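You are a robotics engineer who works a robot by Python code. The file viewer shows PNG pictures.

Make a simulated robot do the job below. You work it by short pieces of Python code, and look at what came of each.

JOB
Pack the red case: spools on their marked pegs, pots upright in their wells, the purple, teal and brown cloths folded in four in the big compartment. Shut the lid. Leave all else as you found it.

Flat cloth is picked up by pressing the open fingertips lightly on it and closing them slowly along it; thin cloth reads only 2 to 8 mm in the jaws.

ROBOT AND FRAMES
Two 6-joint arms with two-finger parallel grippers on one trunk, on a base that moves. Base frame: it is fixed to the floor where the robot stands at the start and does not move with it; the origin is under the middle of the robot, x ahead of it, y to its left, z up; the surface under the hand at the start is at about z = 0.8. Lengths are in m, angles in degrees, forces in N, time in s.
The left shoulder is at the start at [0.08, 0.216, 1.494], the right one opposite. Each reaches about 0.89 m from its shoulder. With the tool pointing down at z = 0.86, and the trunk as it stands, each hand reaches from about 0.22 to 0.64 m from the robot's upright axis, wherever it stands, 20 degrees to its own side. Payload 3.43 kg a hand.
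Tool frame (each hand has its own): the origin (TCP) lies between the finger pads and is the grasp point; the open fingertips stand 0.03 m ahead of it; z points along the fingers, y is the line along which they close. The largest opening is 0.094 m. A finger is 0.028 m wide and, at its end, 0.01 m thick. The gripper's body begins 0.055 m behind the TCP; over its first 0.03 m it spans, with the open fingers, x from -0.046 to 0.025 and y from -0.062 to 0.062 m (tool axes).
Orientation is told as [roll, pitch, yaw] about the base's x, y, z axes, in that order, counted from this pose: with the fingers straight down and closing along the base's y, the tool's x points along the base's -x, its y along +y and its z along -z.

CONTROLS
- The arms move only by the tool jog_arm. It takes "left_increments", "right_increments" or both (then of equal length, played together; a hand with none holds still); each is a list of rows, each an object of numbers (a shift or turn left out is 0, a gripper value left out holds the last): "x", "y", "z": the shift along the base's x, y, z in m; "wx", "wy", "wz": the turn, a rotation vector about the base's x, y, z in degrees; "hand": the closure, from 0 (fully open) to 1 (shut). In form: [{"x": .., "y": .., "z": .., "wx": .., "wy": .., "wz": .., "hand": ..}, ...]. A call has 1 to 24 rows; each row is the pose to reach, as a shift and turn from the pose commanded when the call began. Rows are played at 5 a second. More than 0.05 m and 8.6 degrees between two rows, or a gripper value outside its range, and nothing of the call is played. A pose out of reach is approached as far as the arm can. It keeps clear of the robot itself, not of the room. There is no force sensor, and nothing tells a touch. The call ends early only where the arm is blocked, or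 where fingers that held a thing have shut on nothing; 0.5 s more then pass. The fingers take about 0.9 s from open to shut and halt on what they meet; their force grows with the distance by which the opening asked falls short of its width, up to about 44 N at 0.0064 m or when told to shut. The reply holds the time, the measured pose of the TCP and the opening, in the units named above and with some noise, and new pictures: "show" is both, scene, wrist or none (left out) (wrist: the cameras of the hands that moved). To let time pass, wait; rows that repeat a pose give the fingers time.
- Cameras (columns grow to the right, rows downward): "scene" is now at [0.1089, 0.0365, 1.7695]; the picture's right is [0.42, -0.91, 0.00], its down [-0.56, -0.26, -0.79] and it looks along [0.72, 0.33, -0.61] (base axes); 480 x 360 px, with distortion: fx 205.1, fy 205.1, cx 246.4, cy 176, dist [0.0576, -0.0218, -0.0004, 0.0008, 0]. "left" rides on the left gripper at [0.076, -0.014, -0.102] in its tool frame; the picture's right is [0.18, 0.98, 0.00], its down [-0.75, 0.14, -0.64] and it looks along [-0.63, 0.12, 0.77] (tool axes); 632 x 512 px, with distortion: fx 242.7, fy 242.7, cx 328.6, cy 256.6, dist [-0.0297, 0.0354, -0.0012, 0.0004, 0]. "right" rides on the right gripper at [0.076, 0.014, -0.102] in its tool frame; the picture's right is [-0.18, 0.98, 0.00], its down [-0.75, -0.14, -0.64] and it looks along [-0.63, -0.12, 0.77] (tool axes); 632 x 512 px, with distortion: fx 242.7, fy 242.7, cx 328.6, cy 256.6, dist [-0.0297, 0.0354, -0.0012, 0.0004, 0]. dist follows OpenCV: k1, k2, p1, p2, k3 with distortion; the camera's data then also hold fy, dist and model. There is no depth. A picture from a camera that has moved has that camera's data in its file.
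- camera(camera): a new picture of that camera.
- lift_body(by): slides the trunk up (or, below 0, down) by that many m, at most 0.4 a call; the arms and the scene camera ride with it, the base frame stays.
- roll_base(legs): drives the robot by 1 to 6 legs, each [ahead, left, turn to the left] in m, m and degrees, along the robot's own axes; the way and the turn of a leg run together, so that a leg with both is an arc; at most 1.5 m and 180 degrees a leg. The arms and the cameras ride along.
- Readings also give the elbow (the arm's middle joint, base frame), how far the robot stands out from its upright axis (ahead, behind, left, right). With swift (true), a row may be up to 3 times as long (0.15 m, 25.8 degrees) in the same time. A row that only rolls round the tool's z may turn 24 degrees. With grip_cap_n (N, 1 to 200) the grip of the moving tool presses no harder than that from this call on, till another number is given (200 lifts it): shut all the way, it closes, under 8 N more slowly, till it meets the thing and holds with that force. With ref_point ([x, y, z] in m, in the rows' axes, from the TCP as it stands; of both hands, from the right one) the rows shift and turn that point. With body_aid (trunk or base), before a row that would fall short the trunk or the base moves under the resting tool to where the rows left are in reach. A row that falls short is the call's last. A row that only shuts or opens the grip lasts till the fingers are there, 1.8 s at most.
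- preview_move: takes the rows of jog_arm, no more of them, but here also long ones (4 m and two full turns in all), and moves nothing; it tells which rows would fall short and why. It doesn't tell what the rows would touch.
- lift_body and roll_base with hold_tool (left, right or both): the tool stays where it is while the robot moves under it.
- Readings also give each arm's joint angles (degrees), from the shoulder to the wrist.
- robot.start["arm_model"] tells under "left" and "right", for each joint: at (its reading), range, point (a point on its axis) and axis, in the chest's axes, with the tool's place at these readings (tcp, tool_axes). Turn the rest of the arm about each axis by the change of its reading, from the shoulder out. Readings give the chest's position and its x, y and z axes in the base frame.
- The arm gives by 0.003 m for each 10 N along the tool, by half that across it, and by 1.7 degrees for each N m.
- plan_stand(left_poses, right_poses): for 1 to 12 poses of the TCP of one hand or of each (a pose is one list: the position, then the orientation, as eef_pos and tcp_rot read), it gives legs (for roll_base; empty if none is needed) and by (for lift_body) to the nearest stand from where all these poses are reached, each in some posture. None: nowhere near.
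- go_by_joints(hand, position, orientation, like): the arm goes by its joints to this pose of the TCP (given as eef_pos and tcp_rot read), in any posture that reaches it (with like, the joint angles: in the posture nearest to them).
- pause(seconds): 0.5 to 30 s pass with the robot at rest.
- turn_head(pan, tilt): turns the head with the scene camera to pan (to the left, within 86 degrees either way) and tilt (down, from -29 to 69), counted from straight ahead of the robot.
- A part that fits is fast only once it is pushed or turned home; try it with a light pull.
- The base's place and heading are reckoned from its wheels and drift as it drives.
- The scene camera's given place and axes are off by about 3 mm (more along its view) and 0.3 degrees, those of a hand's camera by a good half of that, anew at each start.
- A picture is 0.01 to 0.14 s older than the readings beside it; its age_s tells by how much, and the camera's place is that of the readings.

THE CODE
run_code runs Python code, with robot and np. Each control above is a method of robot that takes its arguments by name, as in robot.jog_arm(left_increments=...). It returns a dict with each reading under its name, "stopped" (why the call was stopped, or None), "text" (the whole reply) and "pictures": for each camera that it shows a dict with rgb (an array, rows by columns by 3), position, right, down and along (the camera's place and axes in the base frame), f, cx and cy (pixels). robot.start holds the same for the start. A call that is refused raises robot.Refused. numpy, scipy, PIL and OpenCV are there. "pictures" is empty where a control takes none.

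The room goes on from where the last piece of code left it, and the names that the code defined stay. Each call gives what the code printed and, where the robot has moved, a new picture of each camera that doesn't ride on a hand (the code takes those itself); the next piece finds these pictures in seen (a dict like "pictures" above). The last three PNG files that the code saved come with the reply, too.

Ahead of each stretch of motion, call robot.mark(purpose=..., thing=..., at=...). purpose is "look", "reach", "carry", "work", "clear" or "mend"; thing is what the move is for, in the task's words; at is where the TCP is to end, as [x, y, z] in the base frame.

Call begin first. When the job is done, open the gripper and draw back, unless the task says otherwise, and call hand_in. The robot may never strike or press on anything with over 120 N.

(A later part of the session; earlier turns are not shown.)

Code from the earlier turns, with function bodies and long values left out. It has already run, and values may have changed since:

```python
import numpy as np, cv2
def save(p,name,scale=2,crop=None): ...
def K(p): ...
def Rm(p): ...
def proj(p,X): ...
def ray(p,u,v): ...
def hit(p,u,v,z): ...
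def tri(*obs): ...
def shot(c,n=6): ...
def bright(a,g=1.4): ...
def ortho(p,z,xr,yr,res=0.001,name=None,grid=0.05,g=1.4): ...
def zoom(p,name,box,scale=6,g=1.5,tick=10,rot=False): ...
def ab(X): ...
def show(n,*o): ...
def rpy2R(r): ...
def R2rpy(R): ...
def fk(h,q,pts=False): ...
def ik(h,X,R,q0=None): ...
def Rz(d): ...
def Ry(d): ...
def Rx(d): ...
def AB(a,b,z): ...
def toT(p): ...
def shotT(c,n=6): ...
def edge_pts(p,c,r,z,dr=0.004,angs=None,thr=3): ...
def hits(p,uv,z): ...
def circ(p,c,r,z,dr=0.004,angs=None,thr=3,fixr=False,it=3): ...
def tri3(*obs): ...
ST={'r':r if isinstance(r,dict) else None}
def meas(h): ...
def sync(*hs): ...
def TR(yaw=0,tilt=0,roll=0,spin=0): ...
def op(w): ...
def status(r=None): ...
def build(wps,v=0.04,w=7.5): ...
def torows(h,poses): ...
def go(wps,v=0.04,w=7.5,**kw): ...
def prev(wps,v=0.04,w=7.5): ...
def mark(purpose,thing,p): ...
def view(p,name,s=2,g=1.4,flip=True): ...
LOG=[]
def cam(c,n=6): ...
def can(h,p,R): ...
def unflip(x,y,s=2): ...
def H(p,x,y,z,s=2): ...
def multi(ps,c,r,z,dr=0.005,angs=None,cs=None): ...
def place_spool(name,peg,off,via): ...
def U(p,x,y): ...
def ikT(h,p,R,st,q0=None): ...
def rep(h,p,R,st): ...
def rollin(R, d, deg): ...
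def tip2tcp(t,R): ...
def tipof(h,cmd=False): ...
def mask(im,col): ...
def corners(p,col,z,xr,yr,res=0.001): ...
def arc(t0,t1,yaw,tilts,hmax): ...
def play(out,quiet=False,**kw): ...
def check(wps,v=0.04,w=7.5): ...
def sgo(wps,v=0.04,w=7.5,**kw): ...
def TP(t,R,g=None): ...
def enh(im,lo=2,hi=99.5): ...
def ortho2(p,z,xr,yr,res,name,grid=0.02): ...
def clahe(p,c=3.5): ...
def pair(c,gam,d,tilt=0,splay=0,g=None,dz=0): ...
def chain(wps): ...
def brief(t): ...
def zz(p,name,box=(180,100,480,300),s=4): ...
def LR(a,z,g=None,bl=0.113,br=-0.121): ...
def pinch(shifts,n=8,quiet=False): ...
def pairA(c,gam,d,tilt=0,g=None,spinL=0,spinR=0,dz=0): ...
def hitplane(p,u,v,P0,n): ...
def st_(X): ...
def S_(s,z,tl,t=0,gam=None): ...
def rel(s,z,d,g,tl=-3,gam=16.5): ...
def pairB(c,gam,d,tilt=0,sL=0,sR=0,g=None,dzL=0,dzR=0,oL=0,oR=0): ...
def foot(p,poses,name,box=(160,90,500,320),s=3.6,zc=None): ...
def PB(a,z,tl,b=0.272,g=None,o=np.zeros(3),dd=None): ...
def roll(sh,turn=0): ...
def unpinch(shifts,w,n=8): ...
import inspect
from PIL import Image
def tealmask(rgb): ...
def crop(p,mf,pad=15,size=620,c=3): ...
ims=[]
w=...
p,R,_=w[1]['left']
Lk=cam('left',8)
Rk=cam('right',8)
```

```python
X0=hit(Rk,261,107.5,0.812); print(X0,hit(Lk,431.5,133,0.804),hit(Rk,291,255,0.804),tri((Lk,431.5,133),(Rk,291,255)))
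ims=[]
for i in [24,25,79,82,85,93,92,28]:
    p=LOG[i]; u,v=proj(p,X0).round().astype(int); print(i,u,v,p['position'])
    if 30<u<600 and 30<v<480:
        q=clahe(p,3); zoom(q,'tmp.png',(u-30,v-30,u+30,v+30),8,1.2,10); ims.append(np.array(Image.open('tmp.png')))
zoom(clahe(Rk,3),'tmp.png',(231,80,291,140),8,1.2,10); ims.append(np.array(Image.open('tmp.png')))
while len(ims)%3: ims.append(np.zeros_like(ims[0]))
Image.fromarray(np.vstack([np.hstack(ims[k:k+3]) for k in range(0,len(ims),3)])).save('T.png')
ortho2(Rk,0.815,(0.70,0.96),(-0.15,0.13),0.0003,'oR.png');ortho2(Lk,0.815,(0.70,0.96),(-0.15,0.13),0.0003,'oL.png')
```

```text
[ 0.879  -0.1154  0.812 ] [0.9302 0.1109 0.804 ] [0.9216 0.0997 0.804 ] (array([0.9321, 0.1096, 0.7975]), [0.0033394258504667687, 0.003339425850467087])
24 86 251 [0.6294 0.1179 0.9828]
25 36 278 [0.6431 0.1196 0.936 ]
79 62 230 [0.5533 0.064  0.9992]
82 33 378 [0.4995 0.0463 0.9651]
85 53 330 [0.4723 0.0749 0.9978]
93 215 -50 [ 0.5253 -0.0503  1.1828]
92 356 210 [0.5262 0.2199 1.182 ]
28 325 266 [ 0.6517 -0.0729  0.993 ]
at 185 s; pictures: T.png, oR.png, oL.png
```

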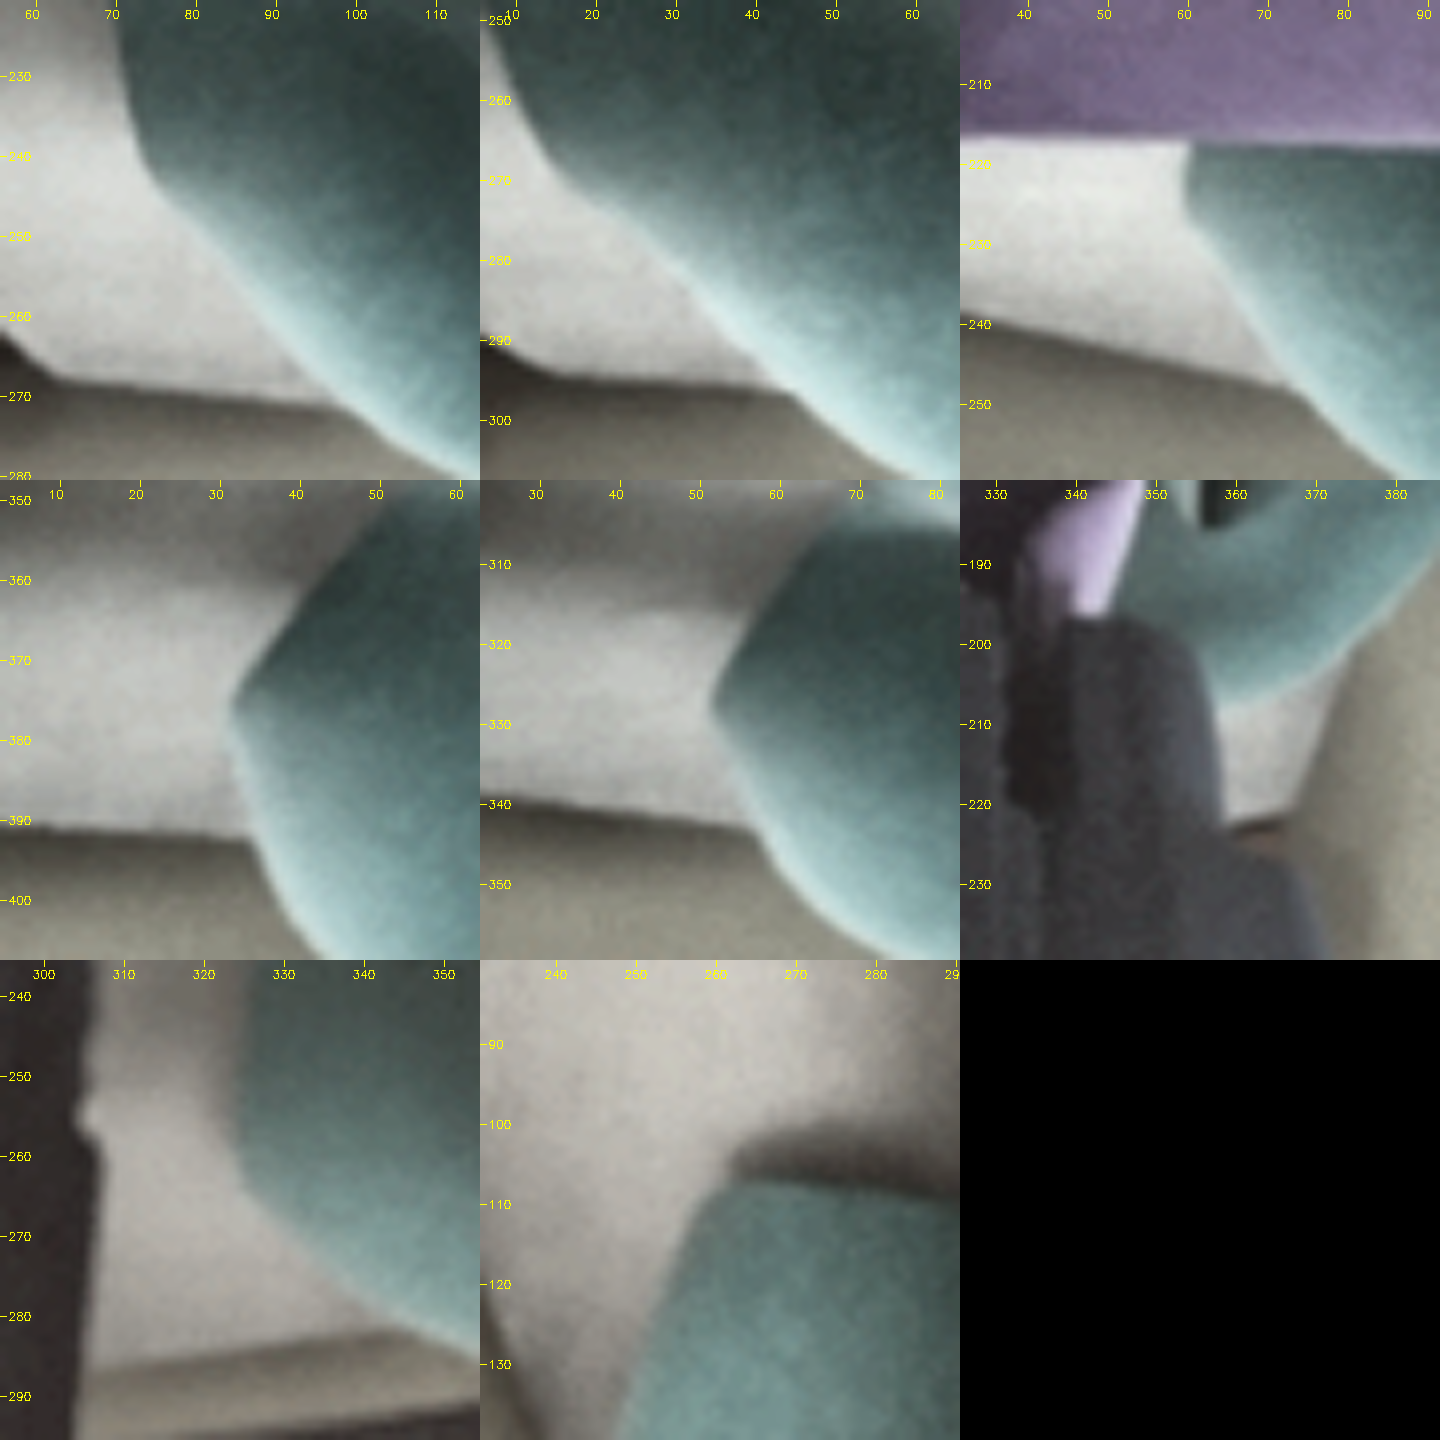

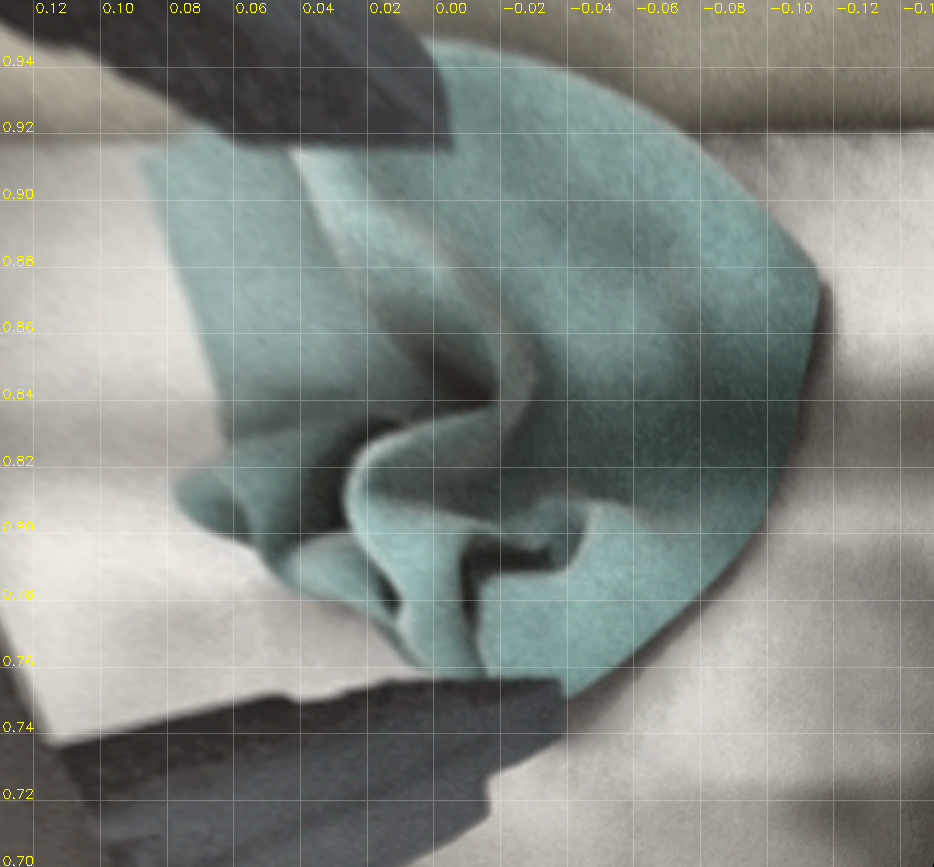

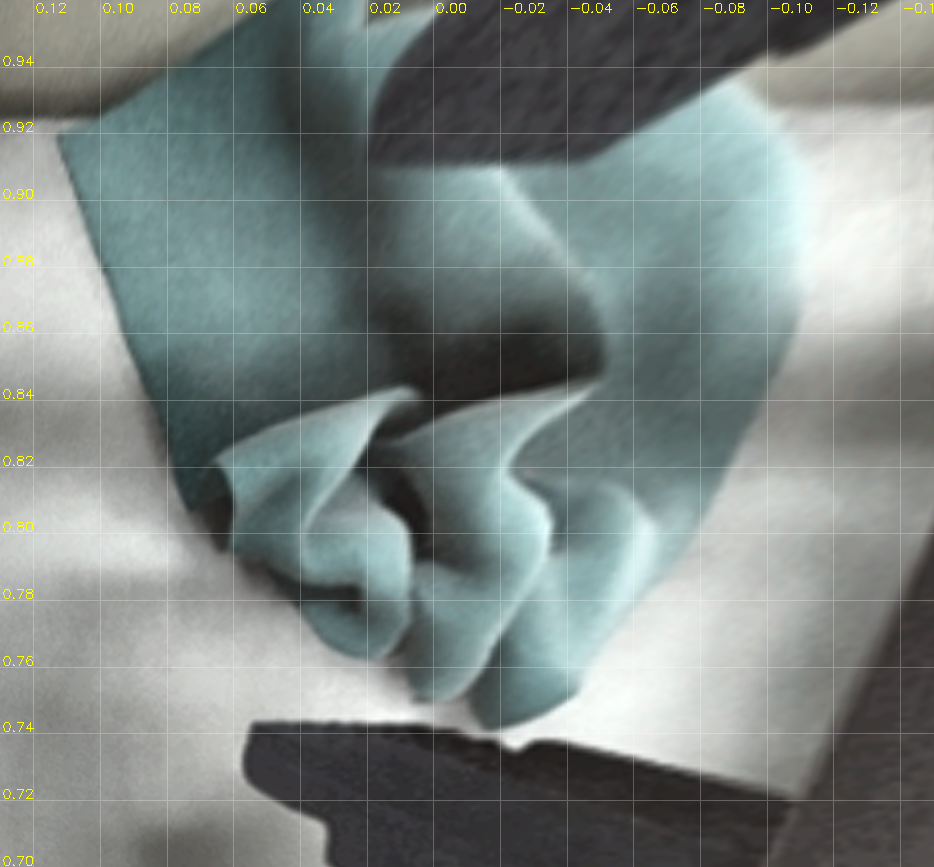

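```python
print([hit(Lk,u,v,0.804).round(4) for u,v in [(431.5,133),(400,144),(380,150),(350,161),(333,166)]])
print([hit(Rk,u,v,0.81).round(4) for u,v in [(262,107),(290,110),(310,112.5),(330,120),(350,131),(370,152),(393,180)]])
for dz in [0.06,0.09,0.12]:
  for tl in [16,20,24]:
    wl=TP([0.868,0.062,0.804+dz],TR(3,tl,-1.5,0)); wr=TP([0.838,-0.085,0.804+dz],TR(-3,tl,1.5,0))
    w1={'left':TP([0.80,0.075,0.90+dz],TR(3,tl,-1.5,0)),'right':TP([0.79,-0.10,0.90+dz],TR(-3,tl,1.5,0))}
    print(dz,tl,chain([w1,{'left':wl,'right':wr}])[:260])
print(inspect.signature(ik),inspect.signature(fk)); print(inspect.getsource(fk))
print({k:v for k,v in ST['r'].items() if k not in('text','pictures')})
```

```text
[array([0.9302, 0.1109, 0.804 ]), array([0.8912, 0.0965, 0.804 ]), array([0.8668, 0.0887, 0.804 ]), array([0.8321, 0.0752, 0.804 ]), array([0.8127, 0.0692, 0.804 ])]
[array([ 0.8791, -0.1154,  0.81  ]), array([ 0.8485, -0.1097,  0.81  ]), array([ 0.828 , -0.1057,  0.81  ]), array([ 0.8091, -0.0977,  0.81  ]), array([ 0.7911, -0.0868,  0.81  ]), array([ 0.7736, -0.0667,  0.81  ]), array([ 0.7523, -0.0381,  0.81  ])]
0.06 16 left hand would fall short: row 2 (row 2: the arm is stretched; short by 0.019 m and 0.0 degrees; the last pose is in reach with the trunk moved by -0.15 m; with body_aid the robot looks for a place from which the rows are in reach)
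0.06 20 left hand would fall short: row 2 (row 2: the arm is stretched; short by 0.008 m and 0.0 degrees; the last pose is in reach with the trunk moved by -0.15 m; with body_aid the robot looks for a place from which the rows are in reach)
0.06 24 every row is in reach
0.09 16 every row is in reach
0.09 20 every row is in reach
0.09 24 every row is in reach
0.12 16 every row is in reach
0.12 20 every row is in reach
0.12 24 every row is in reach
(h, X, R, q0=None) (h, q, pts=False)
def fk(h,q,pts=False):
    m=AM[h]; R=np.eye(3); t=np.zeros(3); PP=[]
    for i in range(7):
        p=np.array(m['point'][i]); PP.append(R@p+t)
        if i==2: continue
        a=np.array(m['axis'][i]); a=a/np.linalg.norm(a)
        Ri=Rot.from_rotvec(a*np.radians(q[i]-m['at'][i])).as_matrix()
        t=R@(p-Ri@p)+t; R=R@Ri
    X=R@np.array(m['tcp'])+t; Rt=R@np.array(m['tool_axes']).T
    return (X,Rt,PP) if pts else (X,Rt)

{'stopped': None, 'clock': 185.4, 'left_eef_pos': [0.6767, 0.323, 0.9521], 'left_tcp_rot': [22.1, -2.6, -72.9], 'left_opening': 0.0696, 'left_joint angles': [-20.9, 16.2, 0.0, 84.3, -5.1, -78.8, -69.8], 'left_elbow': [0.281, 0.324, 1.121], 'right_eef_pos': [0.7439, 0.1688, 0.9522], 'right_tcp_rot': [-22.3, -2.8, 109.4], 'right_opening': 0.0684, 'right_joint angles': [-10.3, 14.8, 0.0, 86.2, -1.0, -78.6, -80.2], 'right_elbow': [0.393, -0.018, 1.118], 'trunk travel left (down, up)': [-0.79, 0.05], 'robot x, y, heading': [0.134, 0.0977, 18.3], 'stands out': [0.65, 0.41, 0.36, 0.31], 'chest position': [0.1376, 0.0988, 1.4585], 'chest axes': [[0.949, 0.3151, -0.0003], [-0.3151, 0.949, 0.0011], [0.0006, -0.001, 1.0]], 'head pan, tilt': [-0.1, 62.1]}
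at 185 s; pictures: scene
```

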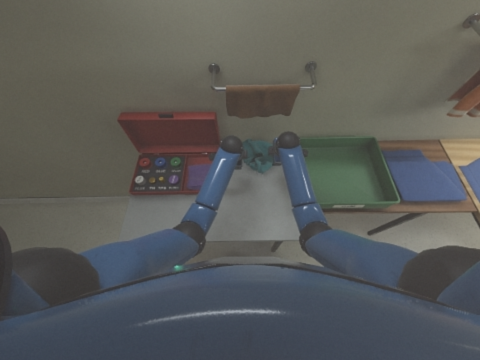

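```python
X,Rt,PP=fk('left',ST['r']['left_joint angles'],True); print([round(float(np.linalg.norm(p-X)),3) for p in PP])
RL=TR(3,20,-1.5,0); RR_=TR(-3,20,1.5,0)
gl=np.array([0.868,0.060,0.804]); gr=np.array([0.836,-0.087,0.804])
print('wrist',tip2tcp(gl,RL)-RL[:,2]*np.linalg.norm(PP[5]-X))
mark('reach','teal cloth: left and right edges',tip2tcp(gl,RL))
w=[{'left':TP([0.79,0.085,0.945],TR(2,21,-2,-45),op(0.055)),'right':TP([0.785,-0.095,0.945],TR(-2,21,2,45),op(0.055))},
   {'left':TP(gl+[-0.022,0.002,0.065+0.09],RL,op(0.044)),'right':TP(gr+[-0.022,-0.002,0.065+0.09],RR_,op(0.046))}]
print(check(w,w=8.3))
```

```text
[0.807, 0.734, 0.642, 0.429, 0.325, 0.205, 0.135]
wrist [0.7874 0.0619 1.0248]
True
at 185 s; pictures: scene
```

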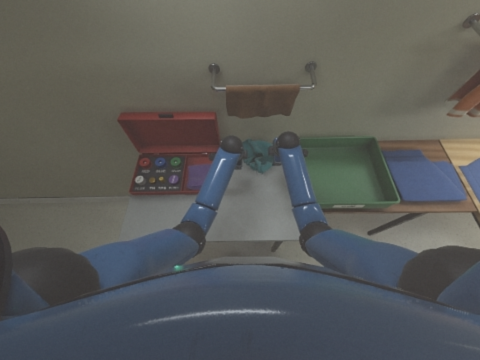

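```python
w=[{'left':TP([0.785,0.085,0.94],TR(2,21,-2,-45),op(0.055)),'right':TP([0.785,-0.095,0.94],TR(-2,21,2,45),op(0.055))},
   {'left':TP(gl+[-0.04,0.004,0.058+0.09],RL,op(0.044)),'right':TP(gr+[-0.025,-0.004,0.058+0.09],RR_,op(0.046))}]
if sgo(w,w=8.3):
    ST['r']=robot.lift_body(by=-0.09); sync(); status()
    Lk=cam('left',4);Rk=cam('right',4)
    foot(Lk,[(tip2tcp(gl,RL),RL,0.044)],'f1.png',box=(180,90,500,320),s=4)
    foot(Rk,[(tip2tcp(gr,RR_),RR_,0.046)],'f2.png',box=(180,90,500,320),s=4)
```

```text
12 rows
left [0.8169 0.0645 0.9808] rpy [ -1.4 -20.1   2.9] open 0.0455 err [-0.8  0.3  0.6] q [-21.8, 32.0, 0.0, 65.1, -7.1, -78.2, 24.7]
right [ 0.7998 -0.0909  0.9811] rpy [  1.4 -19.7  -2.7] open 0.0473 err [-0.9  0.3  0.9] q [-8.3, 23.1, 0.0, 79.8, -2.3, -83.2, 10.6]
t 188.9 chest [0.1618 0.052  1.4585] stopped None
left [0.8167 0.0645 0.8914] rpy [ -1.5 -20.1   2.9] open 0.0455 err [0. 0. 0.] q [-21.8, 32.0, 0.0, 65.1, -7.1, -78.2, 24.7]
right [ 0.8003 -0.0911  0.8912] rpy [  1.4 -19.7  -2.7] open 0.0473 err [0. 0. 0.] q [-8.2, 23.2, 0.0, 79.5, -2.3, -83.1, 10.6]
t 190.6 chest [0.1615 0.0521 1.3691] stopped None
at 191 s; pictures: scene, f1.png, f2.png
```

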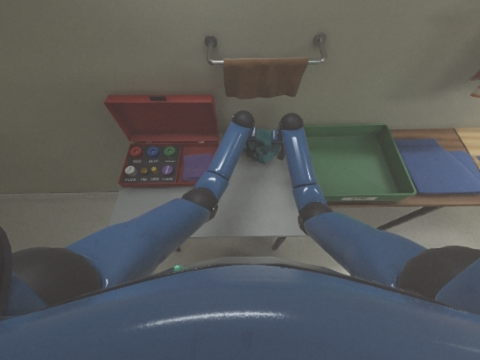

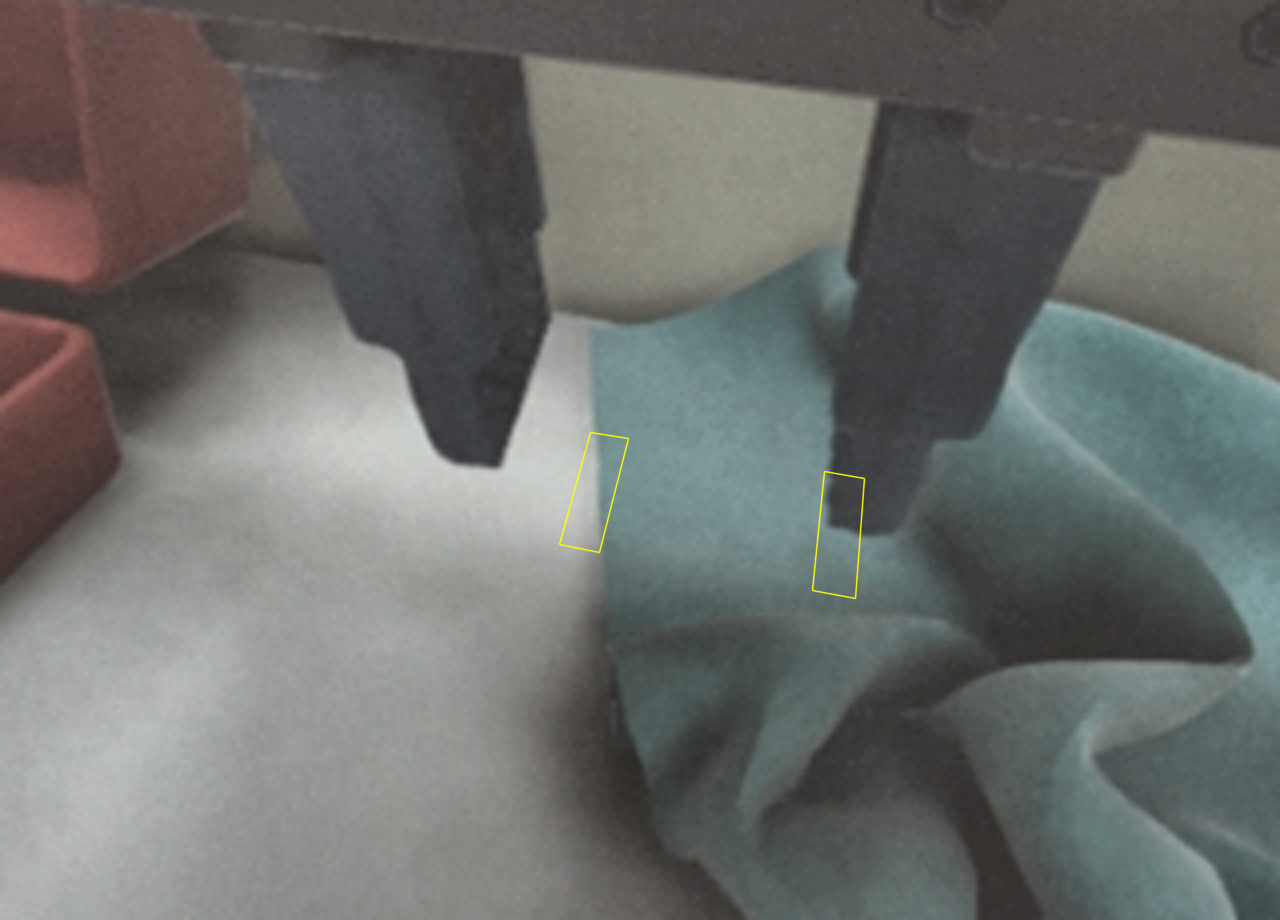

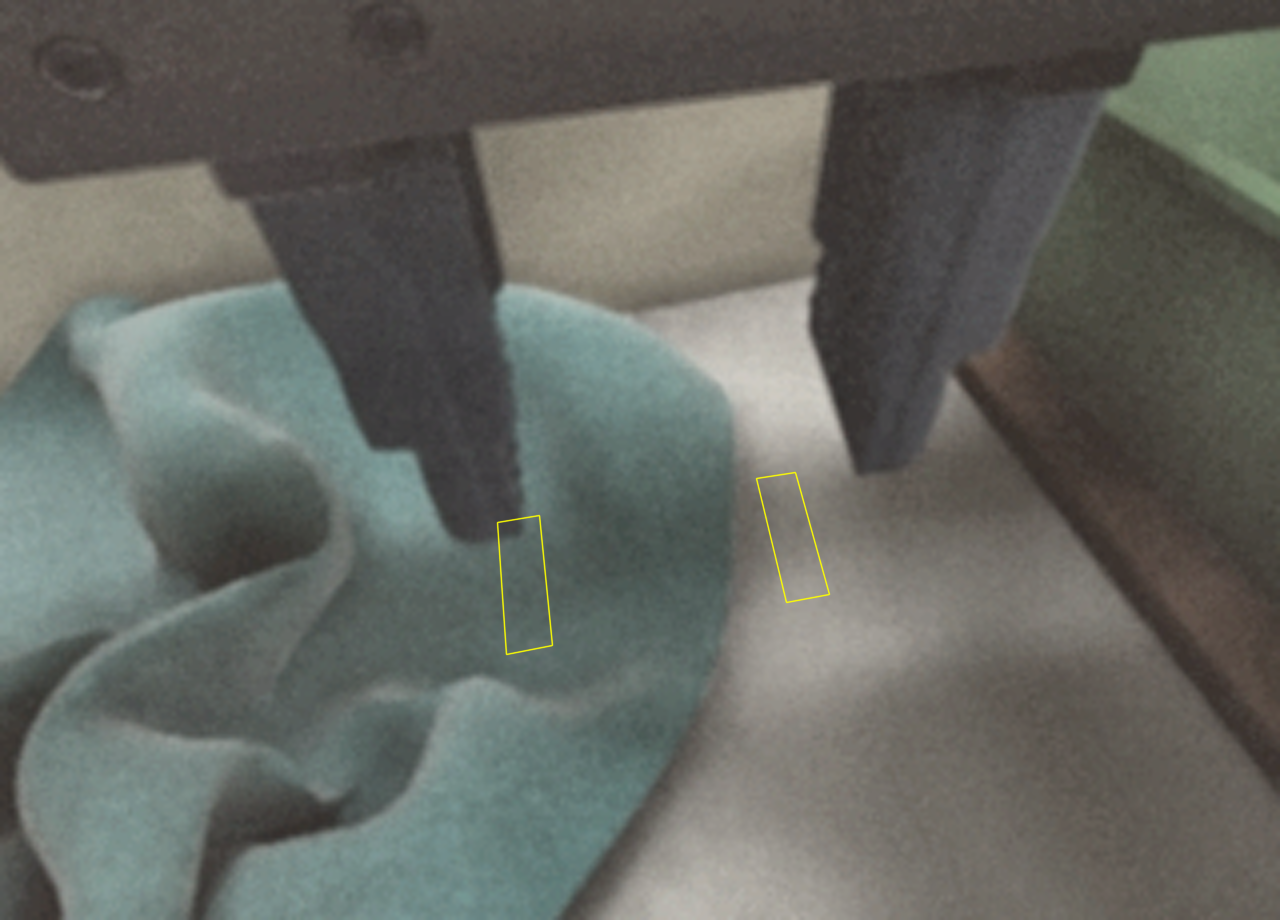

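```python
RL=TR(6,20,-1,0); gl=np.array([0.873,0.053,0.8042])
w=[{'left':TP(gl+[-0.012,0.003,0.03],RL,op(0.044)),'n':2},{'left':TP(gl+[0,0,0.006],RL,op(0.044)),'n':2},{'left':TP(gl,RL,op(0.044)),'n':1.5}]
if sgo(w):
    pinch({'left':Rz(6)@np.array([0,0.019,0])})
    Lk=cam('left',4);Rk=cam('right',4)
    gr=np.array([0.836,-0.070,0.8042])
    foot(Lk,[],'f1.png',box=(180,90,500,320),s=4)
    foot(Rk,[(tip2tcp(gr,RR_),RR_,0.044)],'f2.png',box=(180,90,500,320),s=4)
```

```text
6 rows
left [0.8618 0.0526 0.835 ] rpy [ -0.8 -20.1   5.8] open 0.0426 err [-1.   0.1  2.6] q [-21.7, 54.5, 0.0, 11.7, -11.3, -48.4, 33.6]
right [ 0.7997 -0.0908  0.8911] rpy [  1.4 -19.7  -2.7] open 0.0473 err [-0.5  0.3 -0.1] q [-8.3, 23.1, 0.0, 79.5, -2.3, -83.0, 10.6]
t 192.3 chest [0.1611 0.0522 1.3695] stopped None
10 rows
left [0.8619 0.0699 0.8349] rpy [ -1.3 -20.3   6.1] open 0.0023 err [ 1.2 -1.4  2.5] q [-20.0, 46.4, 0.0, 28.5, -9.1, -56.4, 29.7]
right [ 0.7997 -0.0912  0.8912] rpy [  1.4 -19.7  -2.7] open 0.0473 err [-0.6 -0.1  0. ] q [-8.3, 23.2, 0.0, 79.7, -2.3, -83.2, 10.6]
t 194.6 chest [0.161  0.0519 1.3684] stopped None
at 195 s; pictures: scene, f1.png, f2.png
```

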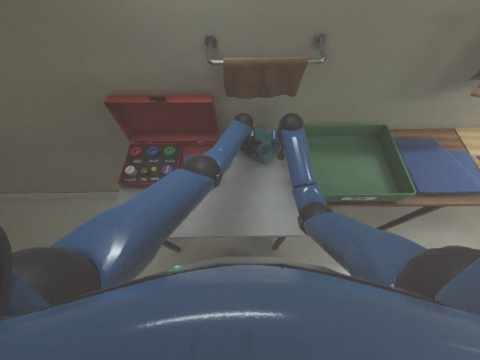

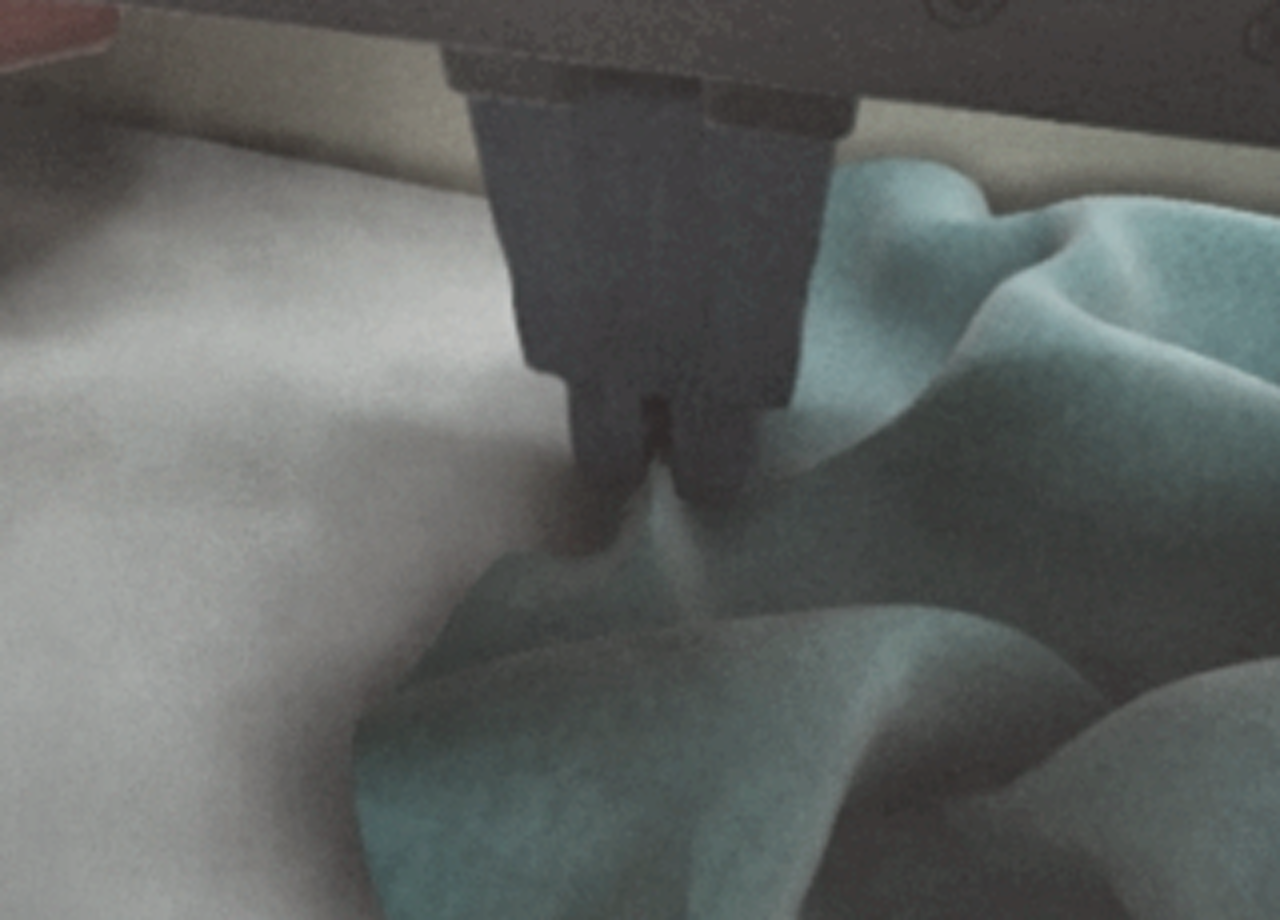

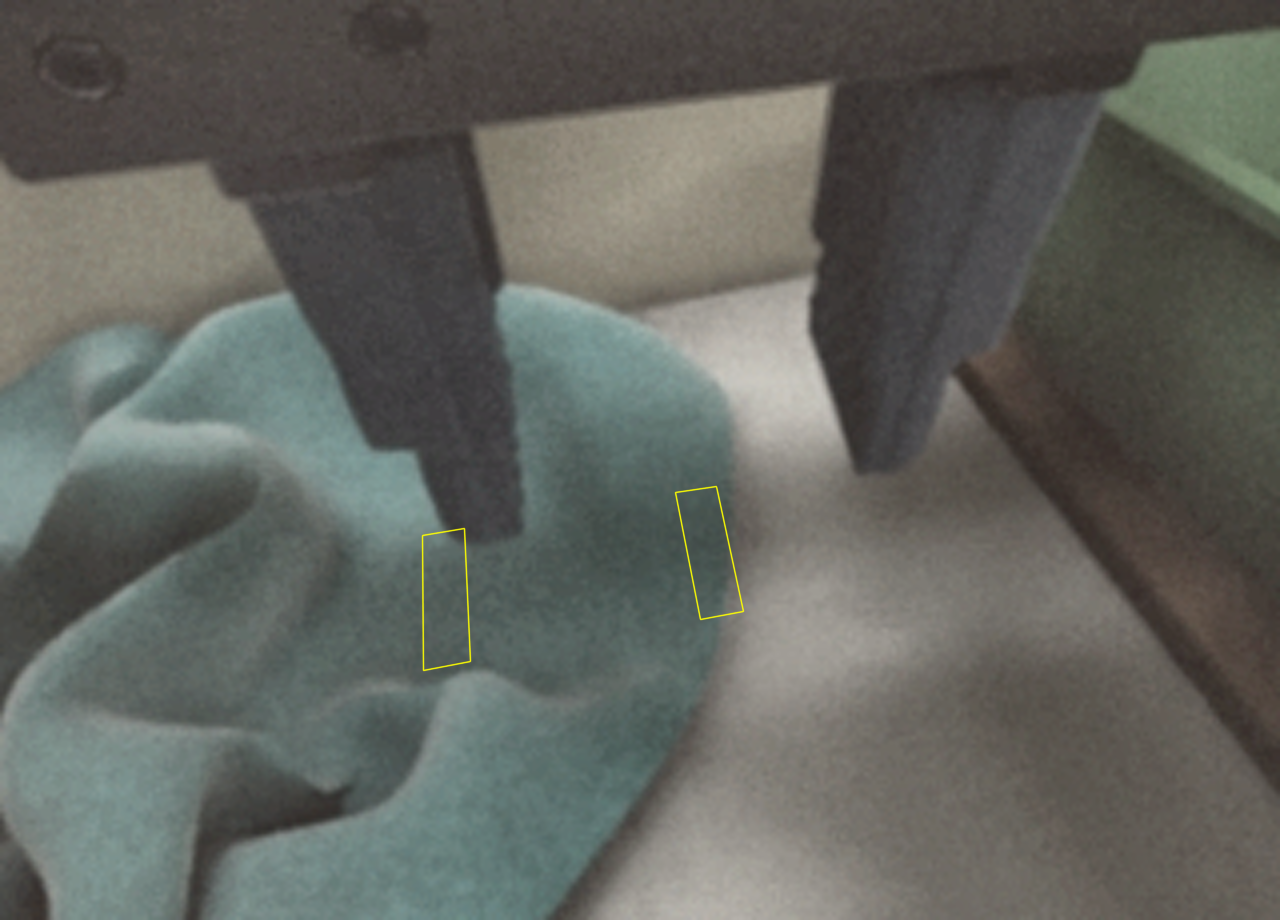

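```python
RR_=TR(-4,20,1,0); gr=np.array([0.839,-0.0715,0.8044])
mark('reach','teal cloth: right edge',tip2tcp(gr,RR_))
pl=tipof('left',True)
w=[{'right':TP(gr+[-0.008,-0.004,0.032],RR_,op(0.044)),'left':TP(pl+[-0.003,0.003,0.006],RL),'n':2},{'right':TP(gr+[0,0,0.007],RR_,op(0.044)),'n':2},{'right':TP(gr,RR_,op(0.044)),'n':1.5}]
if sgo(w):
    pinch({'right':Rz(-4)@np.array([0,-0.016,0])})
    Rk=cam('right',4)
    foot(Rk,[],'f2.png',box=(180,90,500,320),s=4)
```

```text
6 rows
left [0.8578 0.0743 0.8378] rpy [ -1.1 -20.    6. ] open 0.0023 err [ 0.1 -0.  -0.6] q [-19.8, 43.9, 0.0, 34.1, -8.8, -59.6, 28.9]
right [ 0.829  -0.0713  0.8343] rpy [  0.9 -20.3  -4. ] open 0.0444 err [ 0.2 -0.   1.7] q [-10.3, 29.0, 0.0, 59.8, -4.3, -69.0, 14.9]
t 196.1 chest [0.1611 0.0522 1.3685] stopped None
10 rows
left [0.8578 0.0746 0.8377] rpy [ -1.1 -20.    6. ] open 0.0023 err [ 0.   0.2 -0.7] q [-19.8, 43.9, 0.0, 34.1, -8.8, -59.6, 28.9]
right [ 0.8277 -0.0866  0.8341] rpy [  1.4 -20.5  -4.4] open 0.0 err [0.1 0.7 1.5] q [-8.5, 28.1, 0.0, 61.4, -3.3, -69.2, 13.3]
t 198.9 chest [0.1611 0.0524 1.3684] stopped None
at 199 s; pictures: scene, f2.png
```

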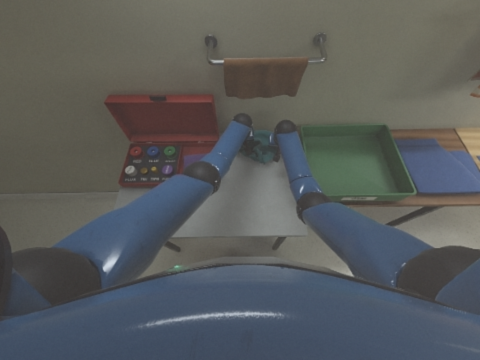

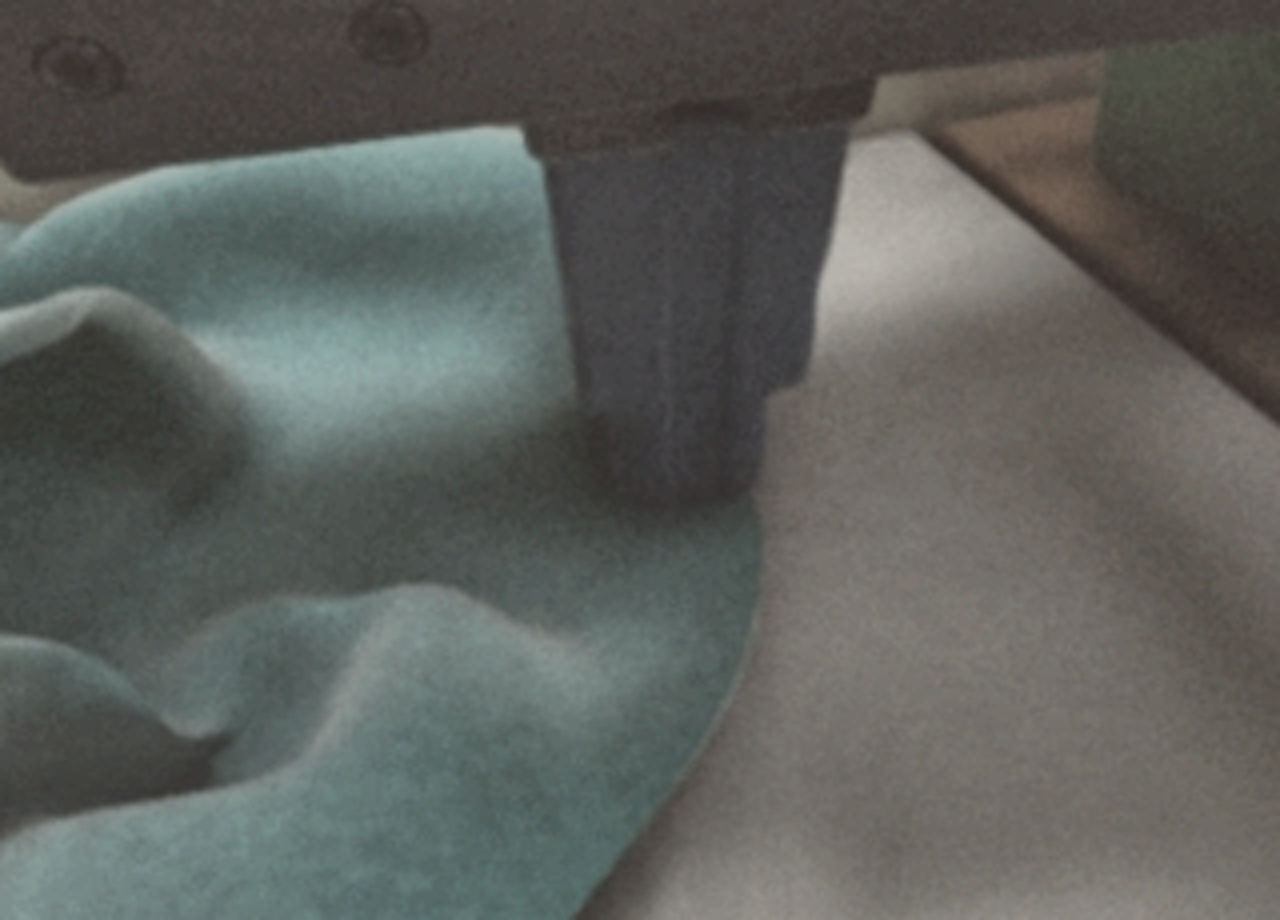

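```python
Rs=[p for p in LOG[-14:] if p['name']=='right']; print([(p['i'],p['position']) for p in Rs])
def tealm(rgb):
    r=cv2.GaussianBlur(rgb,(0,0),0.8).astype(float); return ((r[...,1]-r[...,0])/(r[...,1]+r[...,0]+1))
sel=[Rs[1],Rs[-3],Rs[-2]]+[LOG[28],LOG[24],LOG[82]]
Ls=[p for p in LOG[-14:] if p['name']=='left']; sel.append(Ls[1])
aa=np.arange(0.78,0.95,0.0005); zz_=np.arange(0.87,0.795,-0.0005); A_,Z_=np.meshgrid(aa,zz_)
rows=[]
for b in [-0.105,-0.095,-0.08,-0.06]:
    acc=np.zeros(A_.shape+(3,),np.uint8)+255; cols=[(255,0,0),(0,160,0),(0,0,255),(255,0,255),(0,190,190),(200,130,0),(0,0,0)]
    acc=cv2.resize(acc,None,fx=4,fy=2)
    for p,c in zip(sel,cols):
        uv=proj(p,np.stack([A_,np.full_like(A_,b),Z_],-1)).astype(np.float32); m=(cv2.remap(tealm(p['rgb']).astype(np.float32),uv[...,0],uv[...,1],cv2.INTER_LINEAR)>0.055).astype(np.uint8)
        m=cv2.resize(m,None,fx=4,fy=2,interpolation=cv2.INTER_NEAREST)
        cs,_=cv2.findContours(m,cv2.RETR_EXTERNAL,cv2.CHAIN_APPROX_NONE); cv2.drawContours(acc,cs,-1,c,1)
    for a in np.arange(0.78,0.95,0.02): x=int((a-0.78)/0.0005*4); cv2.line(acc,(x,0),(x,8),(0,0,0)); cv2.putText(acc,'%.2f'%a,(x+2,20),0,0.45,(0,0,0))
    for z in np.arange(0.80,0.87,0.01): y=int((0.87-z)/0.0005*2); cv2.line(acc,(0,y),(acc.shape[1],y),(220,220,220)); cv2.putText(acc,'%.2f'%z,(2,y),0,0.45,(0,0,0))
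    cv2.putText(acc,'b=%.3f'%b,(100,60),0,0.7,(0,0,0),2); rows.append(acc)
Image.fromarray(np.vstack(rows)).save('hull.png')
```

```text
[(115, array([0.6708, 0.1145, 1.0071])), (117, array([ 0.7076, -0.1568,  1.0383])), (120, array([ 0.7076, -0.1568,  1.0383])), (123, array([ 0.6936, -0.0749,  0.9628])), (125, array([ 0.693 , -0.075 ,  0.9626])), (126, array([ 0.7206, -0.0674,  0.9042]))]
at 199 s; pictures: hull.png
```

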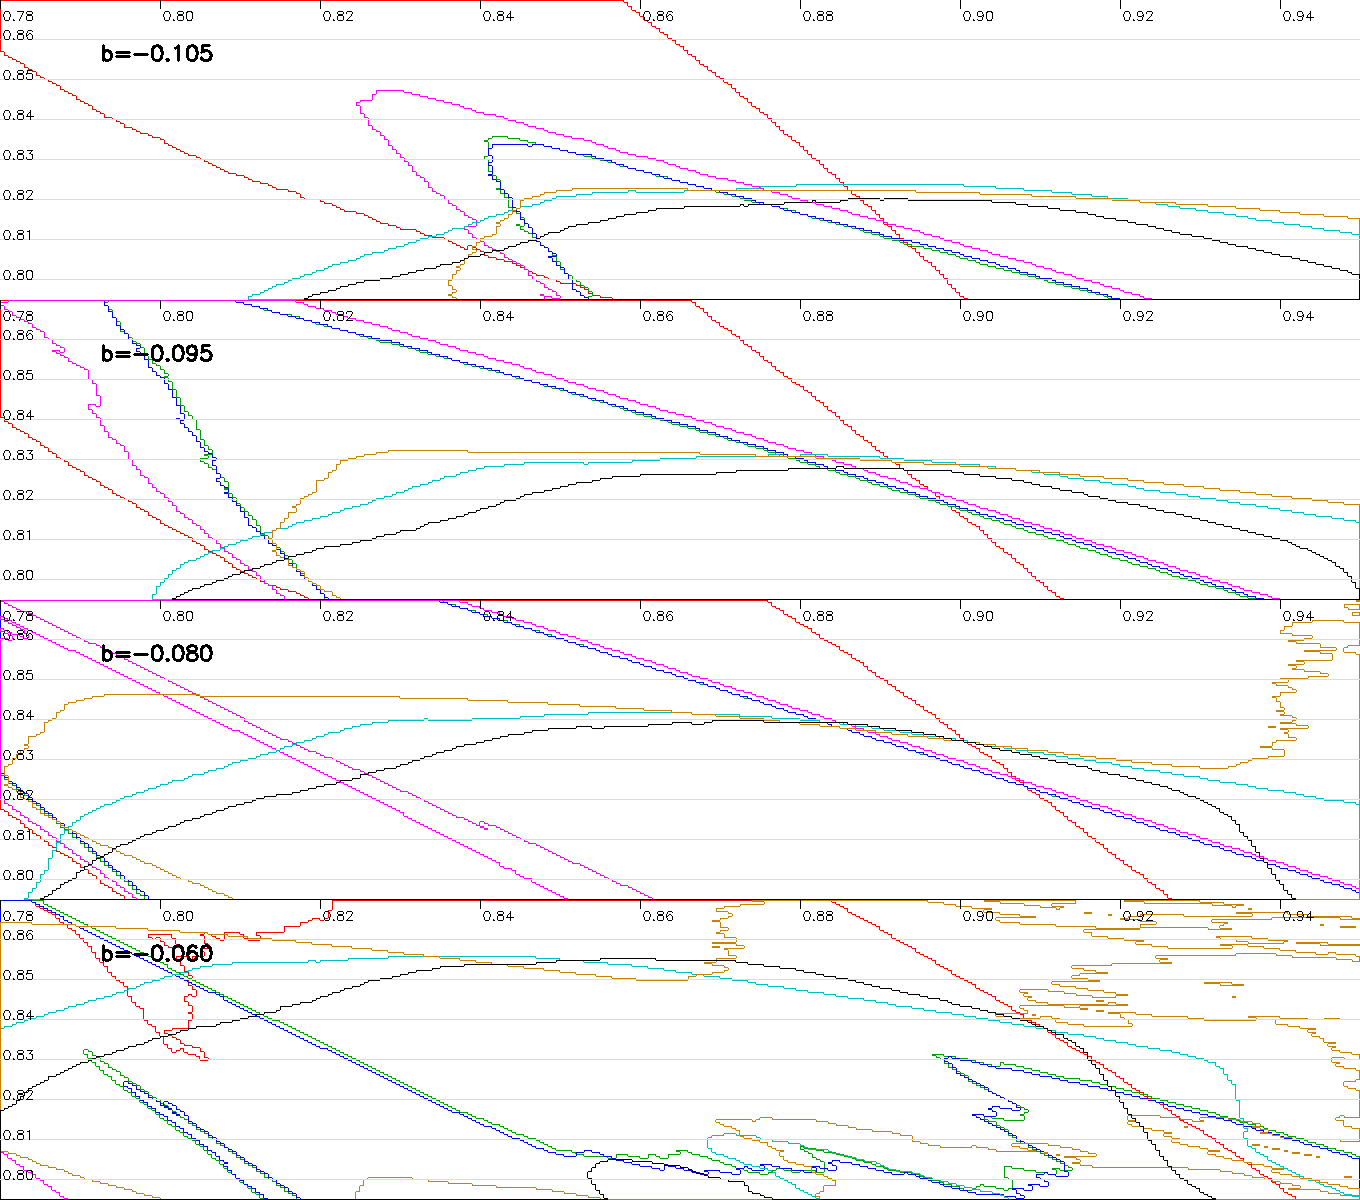

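```python
RR_=TR(30,22,0,0); gr=np.array([0.884,-0.092,0.8065])
X=tip2tcp(gr,RR_); print([(X+RR_@np.array(q)).round(3) for q in [(-.046,-.062,-.055),(.025,-.062,-.055),(-.046,.062,-.055),(-.014,-.036,.03),(.076,.014,-.102)]])
mark('mend','teal cloth: crest at its far right',X)
p0=tipof('right',True)
w=[{'right':TP(p0+[0.004,-0.003,0.022],TR(3,20,1,0),op(0.008)),'n':1.5},{'right':TP(gr+[-0.012,-0.004,0.042],RR_,op(0.052)),'n':3.5}]
print(check(w+[{'right':TP(gr,RR_,op(0.052))}]))
if check(w+[{'right':TP(gr,RR_,op(0.052))}]) and go(w):
    Rk=cam('right',4)
    foot(Rk,[(X,RR_,0.052)],'f2.png',box=(180,90,500,320),s=4)
```

```text
[array([ 0.924, -0.14 ,  0.903]), array([ 0.867, -0.173,  0.876]), array([ 0.862, -0.033,  0.903]), array([ 0.913, -0.117,  0.812]), array([ 0.773, -0.14 ,  0.9  ])]
True
6 rows
left [0.8583 0.0743 0.8372] rpy [ -1.1 -20.    6. ] open 0.0023 err [ 0.6 -0.1 -1.2] q [-19.8, 43.9, 0.0, 34.1, -8.8, -59.6, 28.9]
right [ 0.862  -0.1013  0.8762] rpy [  0.1 -22.4  29.7] open 0.0516 err [-0.3  0.4 -0.1] q [-2.4, 34.2, 0.0, 58.3, 10.7, -72.6, -28.8]
t 200.4 chest [0.162  0.052  1.3683] stopped None
at 200 s; pictures: scene, f2.png
```

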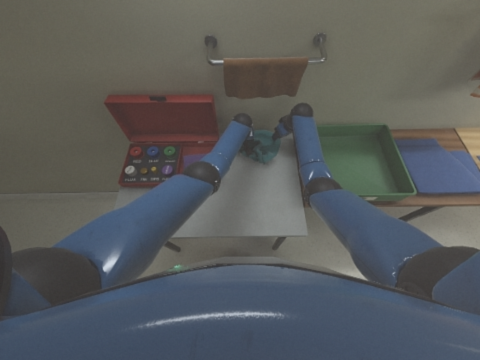

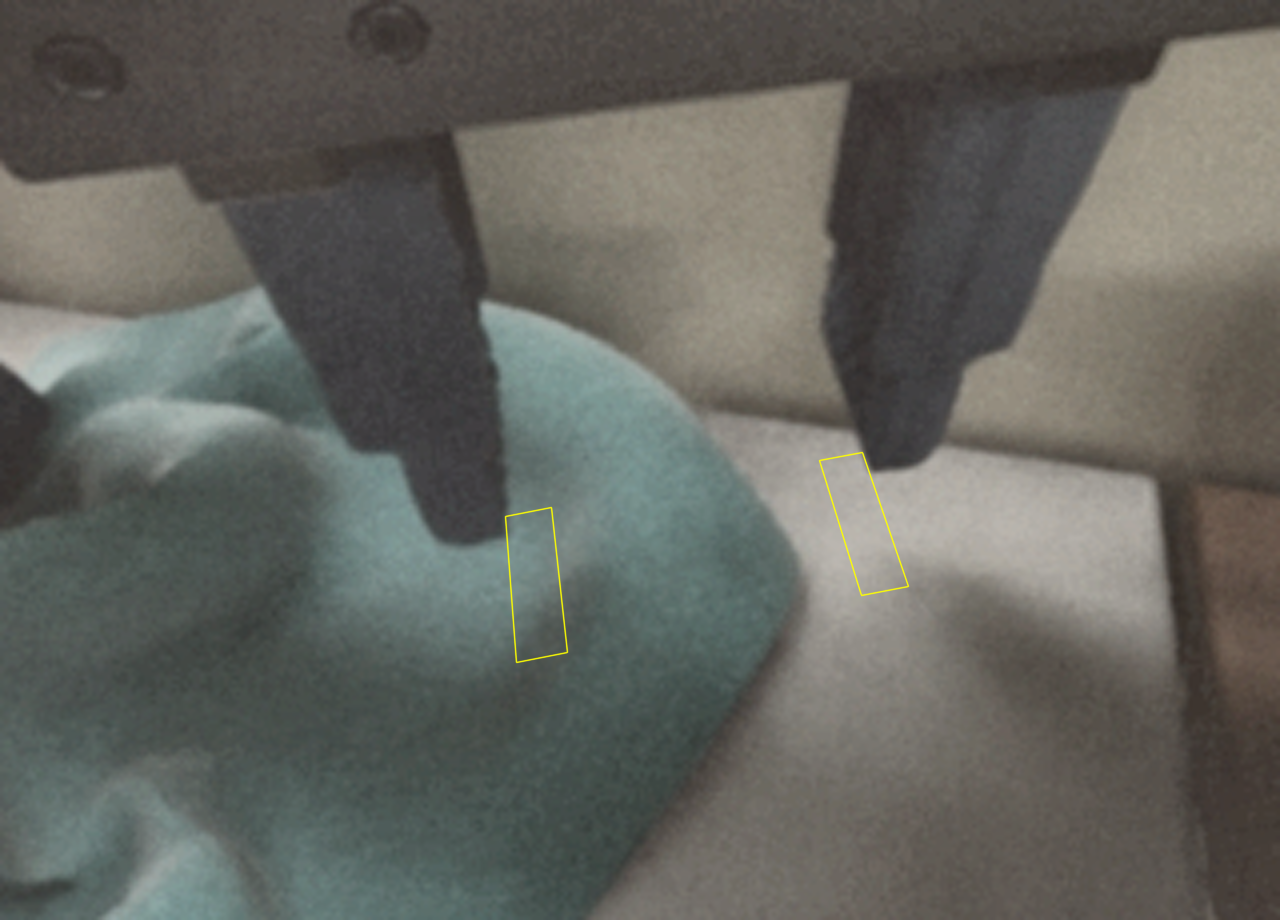

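```python
gr=np.array([0.884,-0.092,0.8062])+Rz(30)@np.array([0.002,0.005,0])
w=[{'right':TP(gr+[0,0,0.008],RR_,op(0.052)),'n':2},{'right':TP(gr,RR_,op(0.052)),'n':1.2}]
if sgo(w):
    pinch({'right':Rz(30)@np.array([0,0.006,0])},n=7)
    Rk=cam('right',4)
    foot(Rk,[],'f2.png',box=(180,90,500,320),s=4)
```

```text
4 rows
left [0.8581 0.0743 0.8374] rpy [ -1.1 -20.    6. ] open 0.0023 err [ 0.4 -0.  -1. ] q [-19.8, 43.9, 0.0, 34.1, -8.8, -59.6, 28.9]
right [ 0.8733 -0.0923  0.834 ] rpy [  0.2 -22.5  29.5] open 0.0516 err [-0.2  0.  -0. ] q [-3.3, 39.0, 0.0, 41.9, 11.3, -61.1, -30.1]
t 201.6 chest [0.1617 0.052  1.3684] stopped None
9 rows
left [0.858  0.0743 0.8375] rpy [ -1.1 -20.    6. ] open 0.0023 err [ 0.3 -0.1 -0.9] q [-19.8, 43.9, 0.0, 34.1, -8.8, -59.6, 28.9]
right [ 0.8707 -0.0873  0.8342] rpy [  0.3 -22.3  29.5] open 0.0029 err [ 0.2 -0.2  0.2] q [-3.8, 38.5, 0.0, 42.9, 11.1, -61.7, -29.4]
t 215.5 chest [0.1615 0.0521 1.3683] stopped None
at 216 s; pictures: scene, f2.png
```

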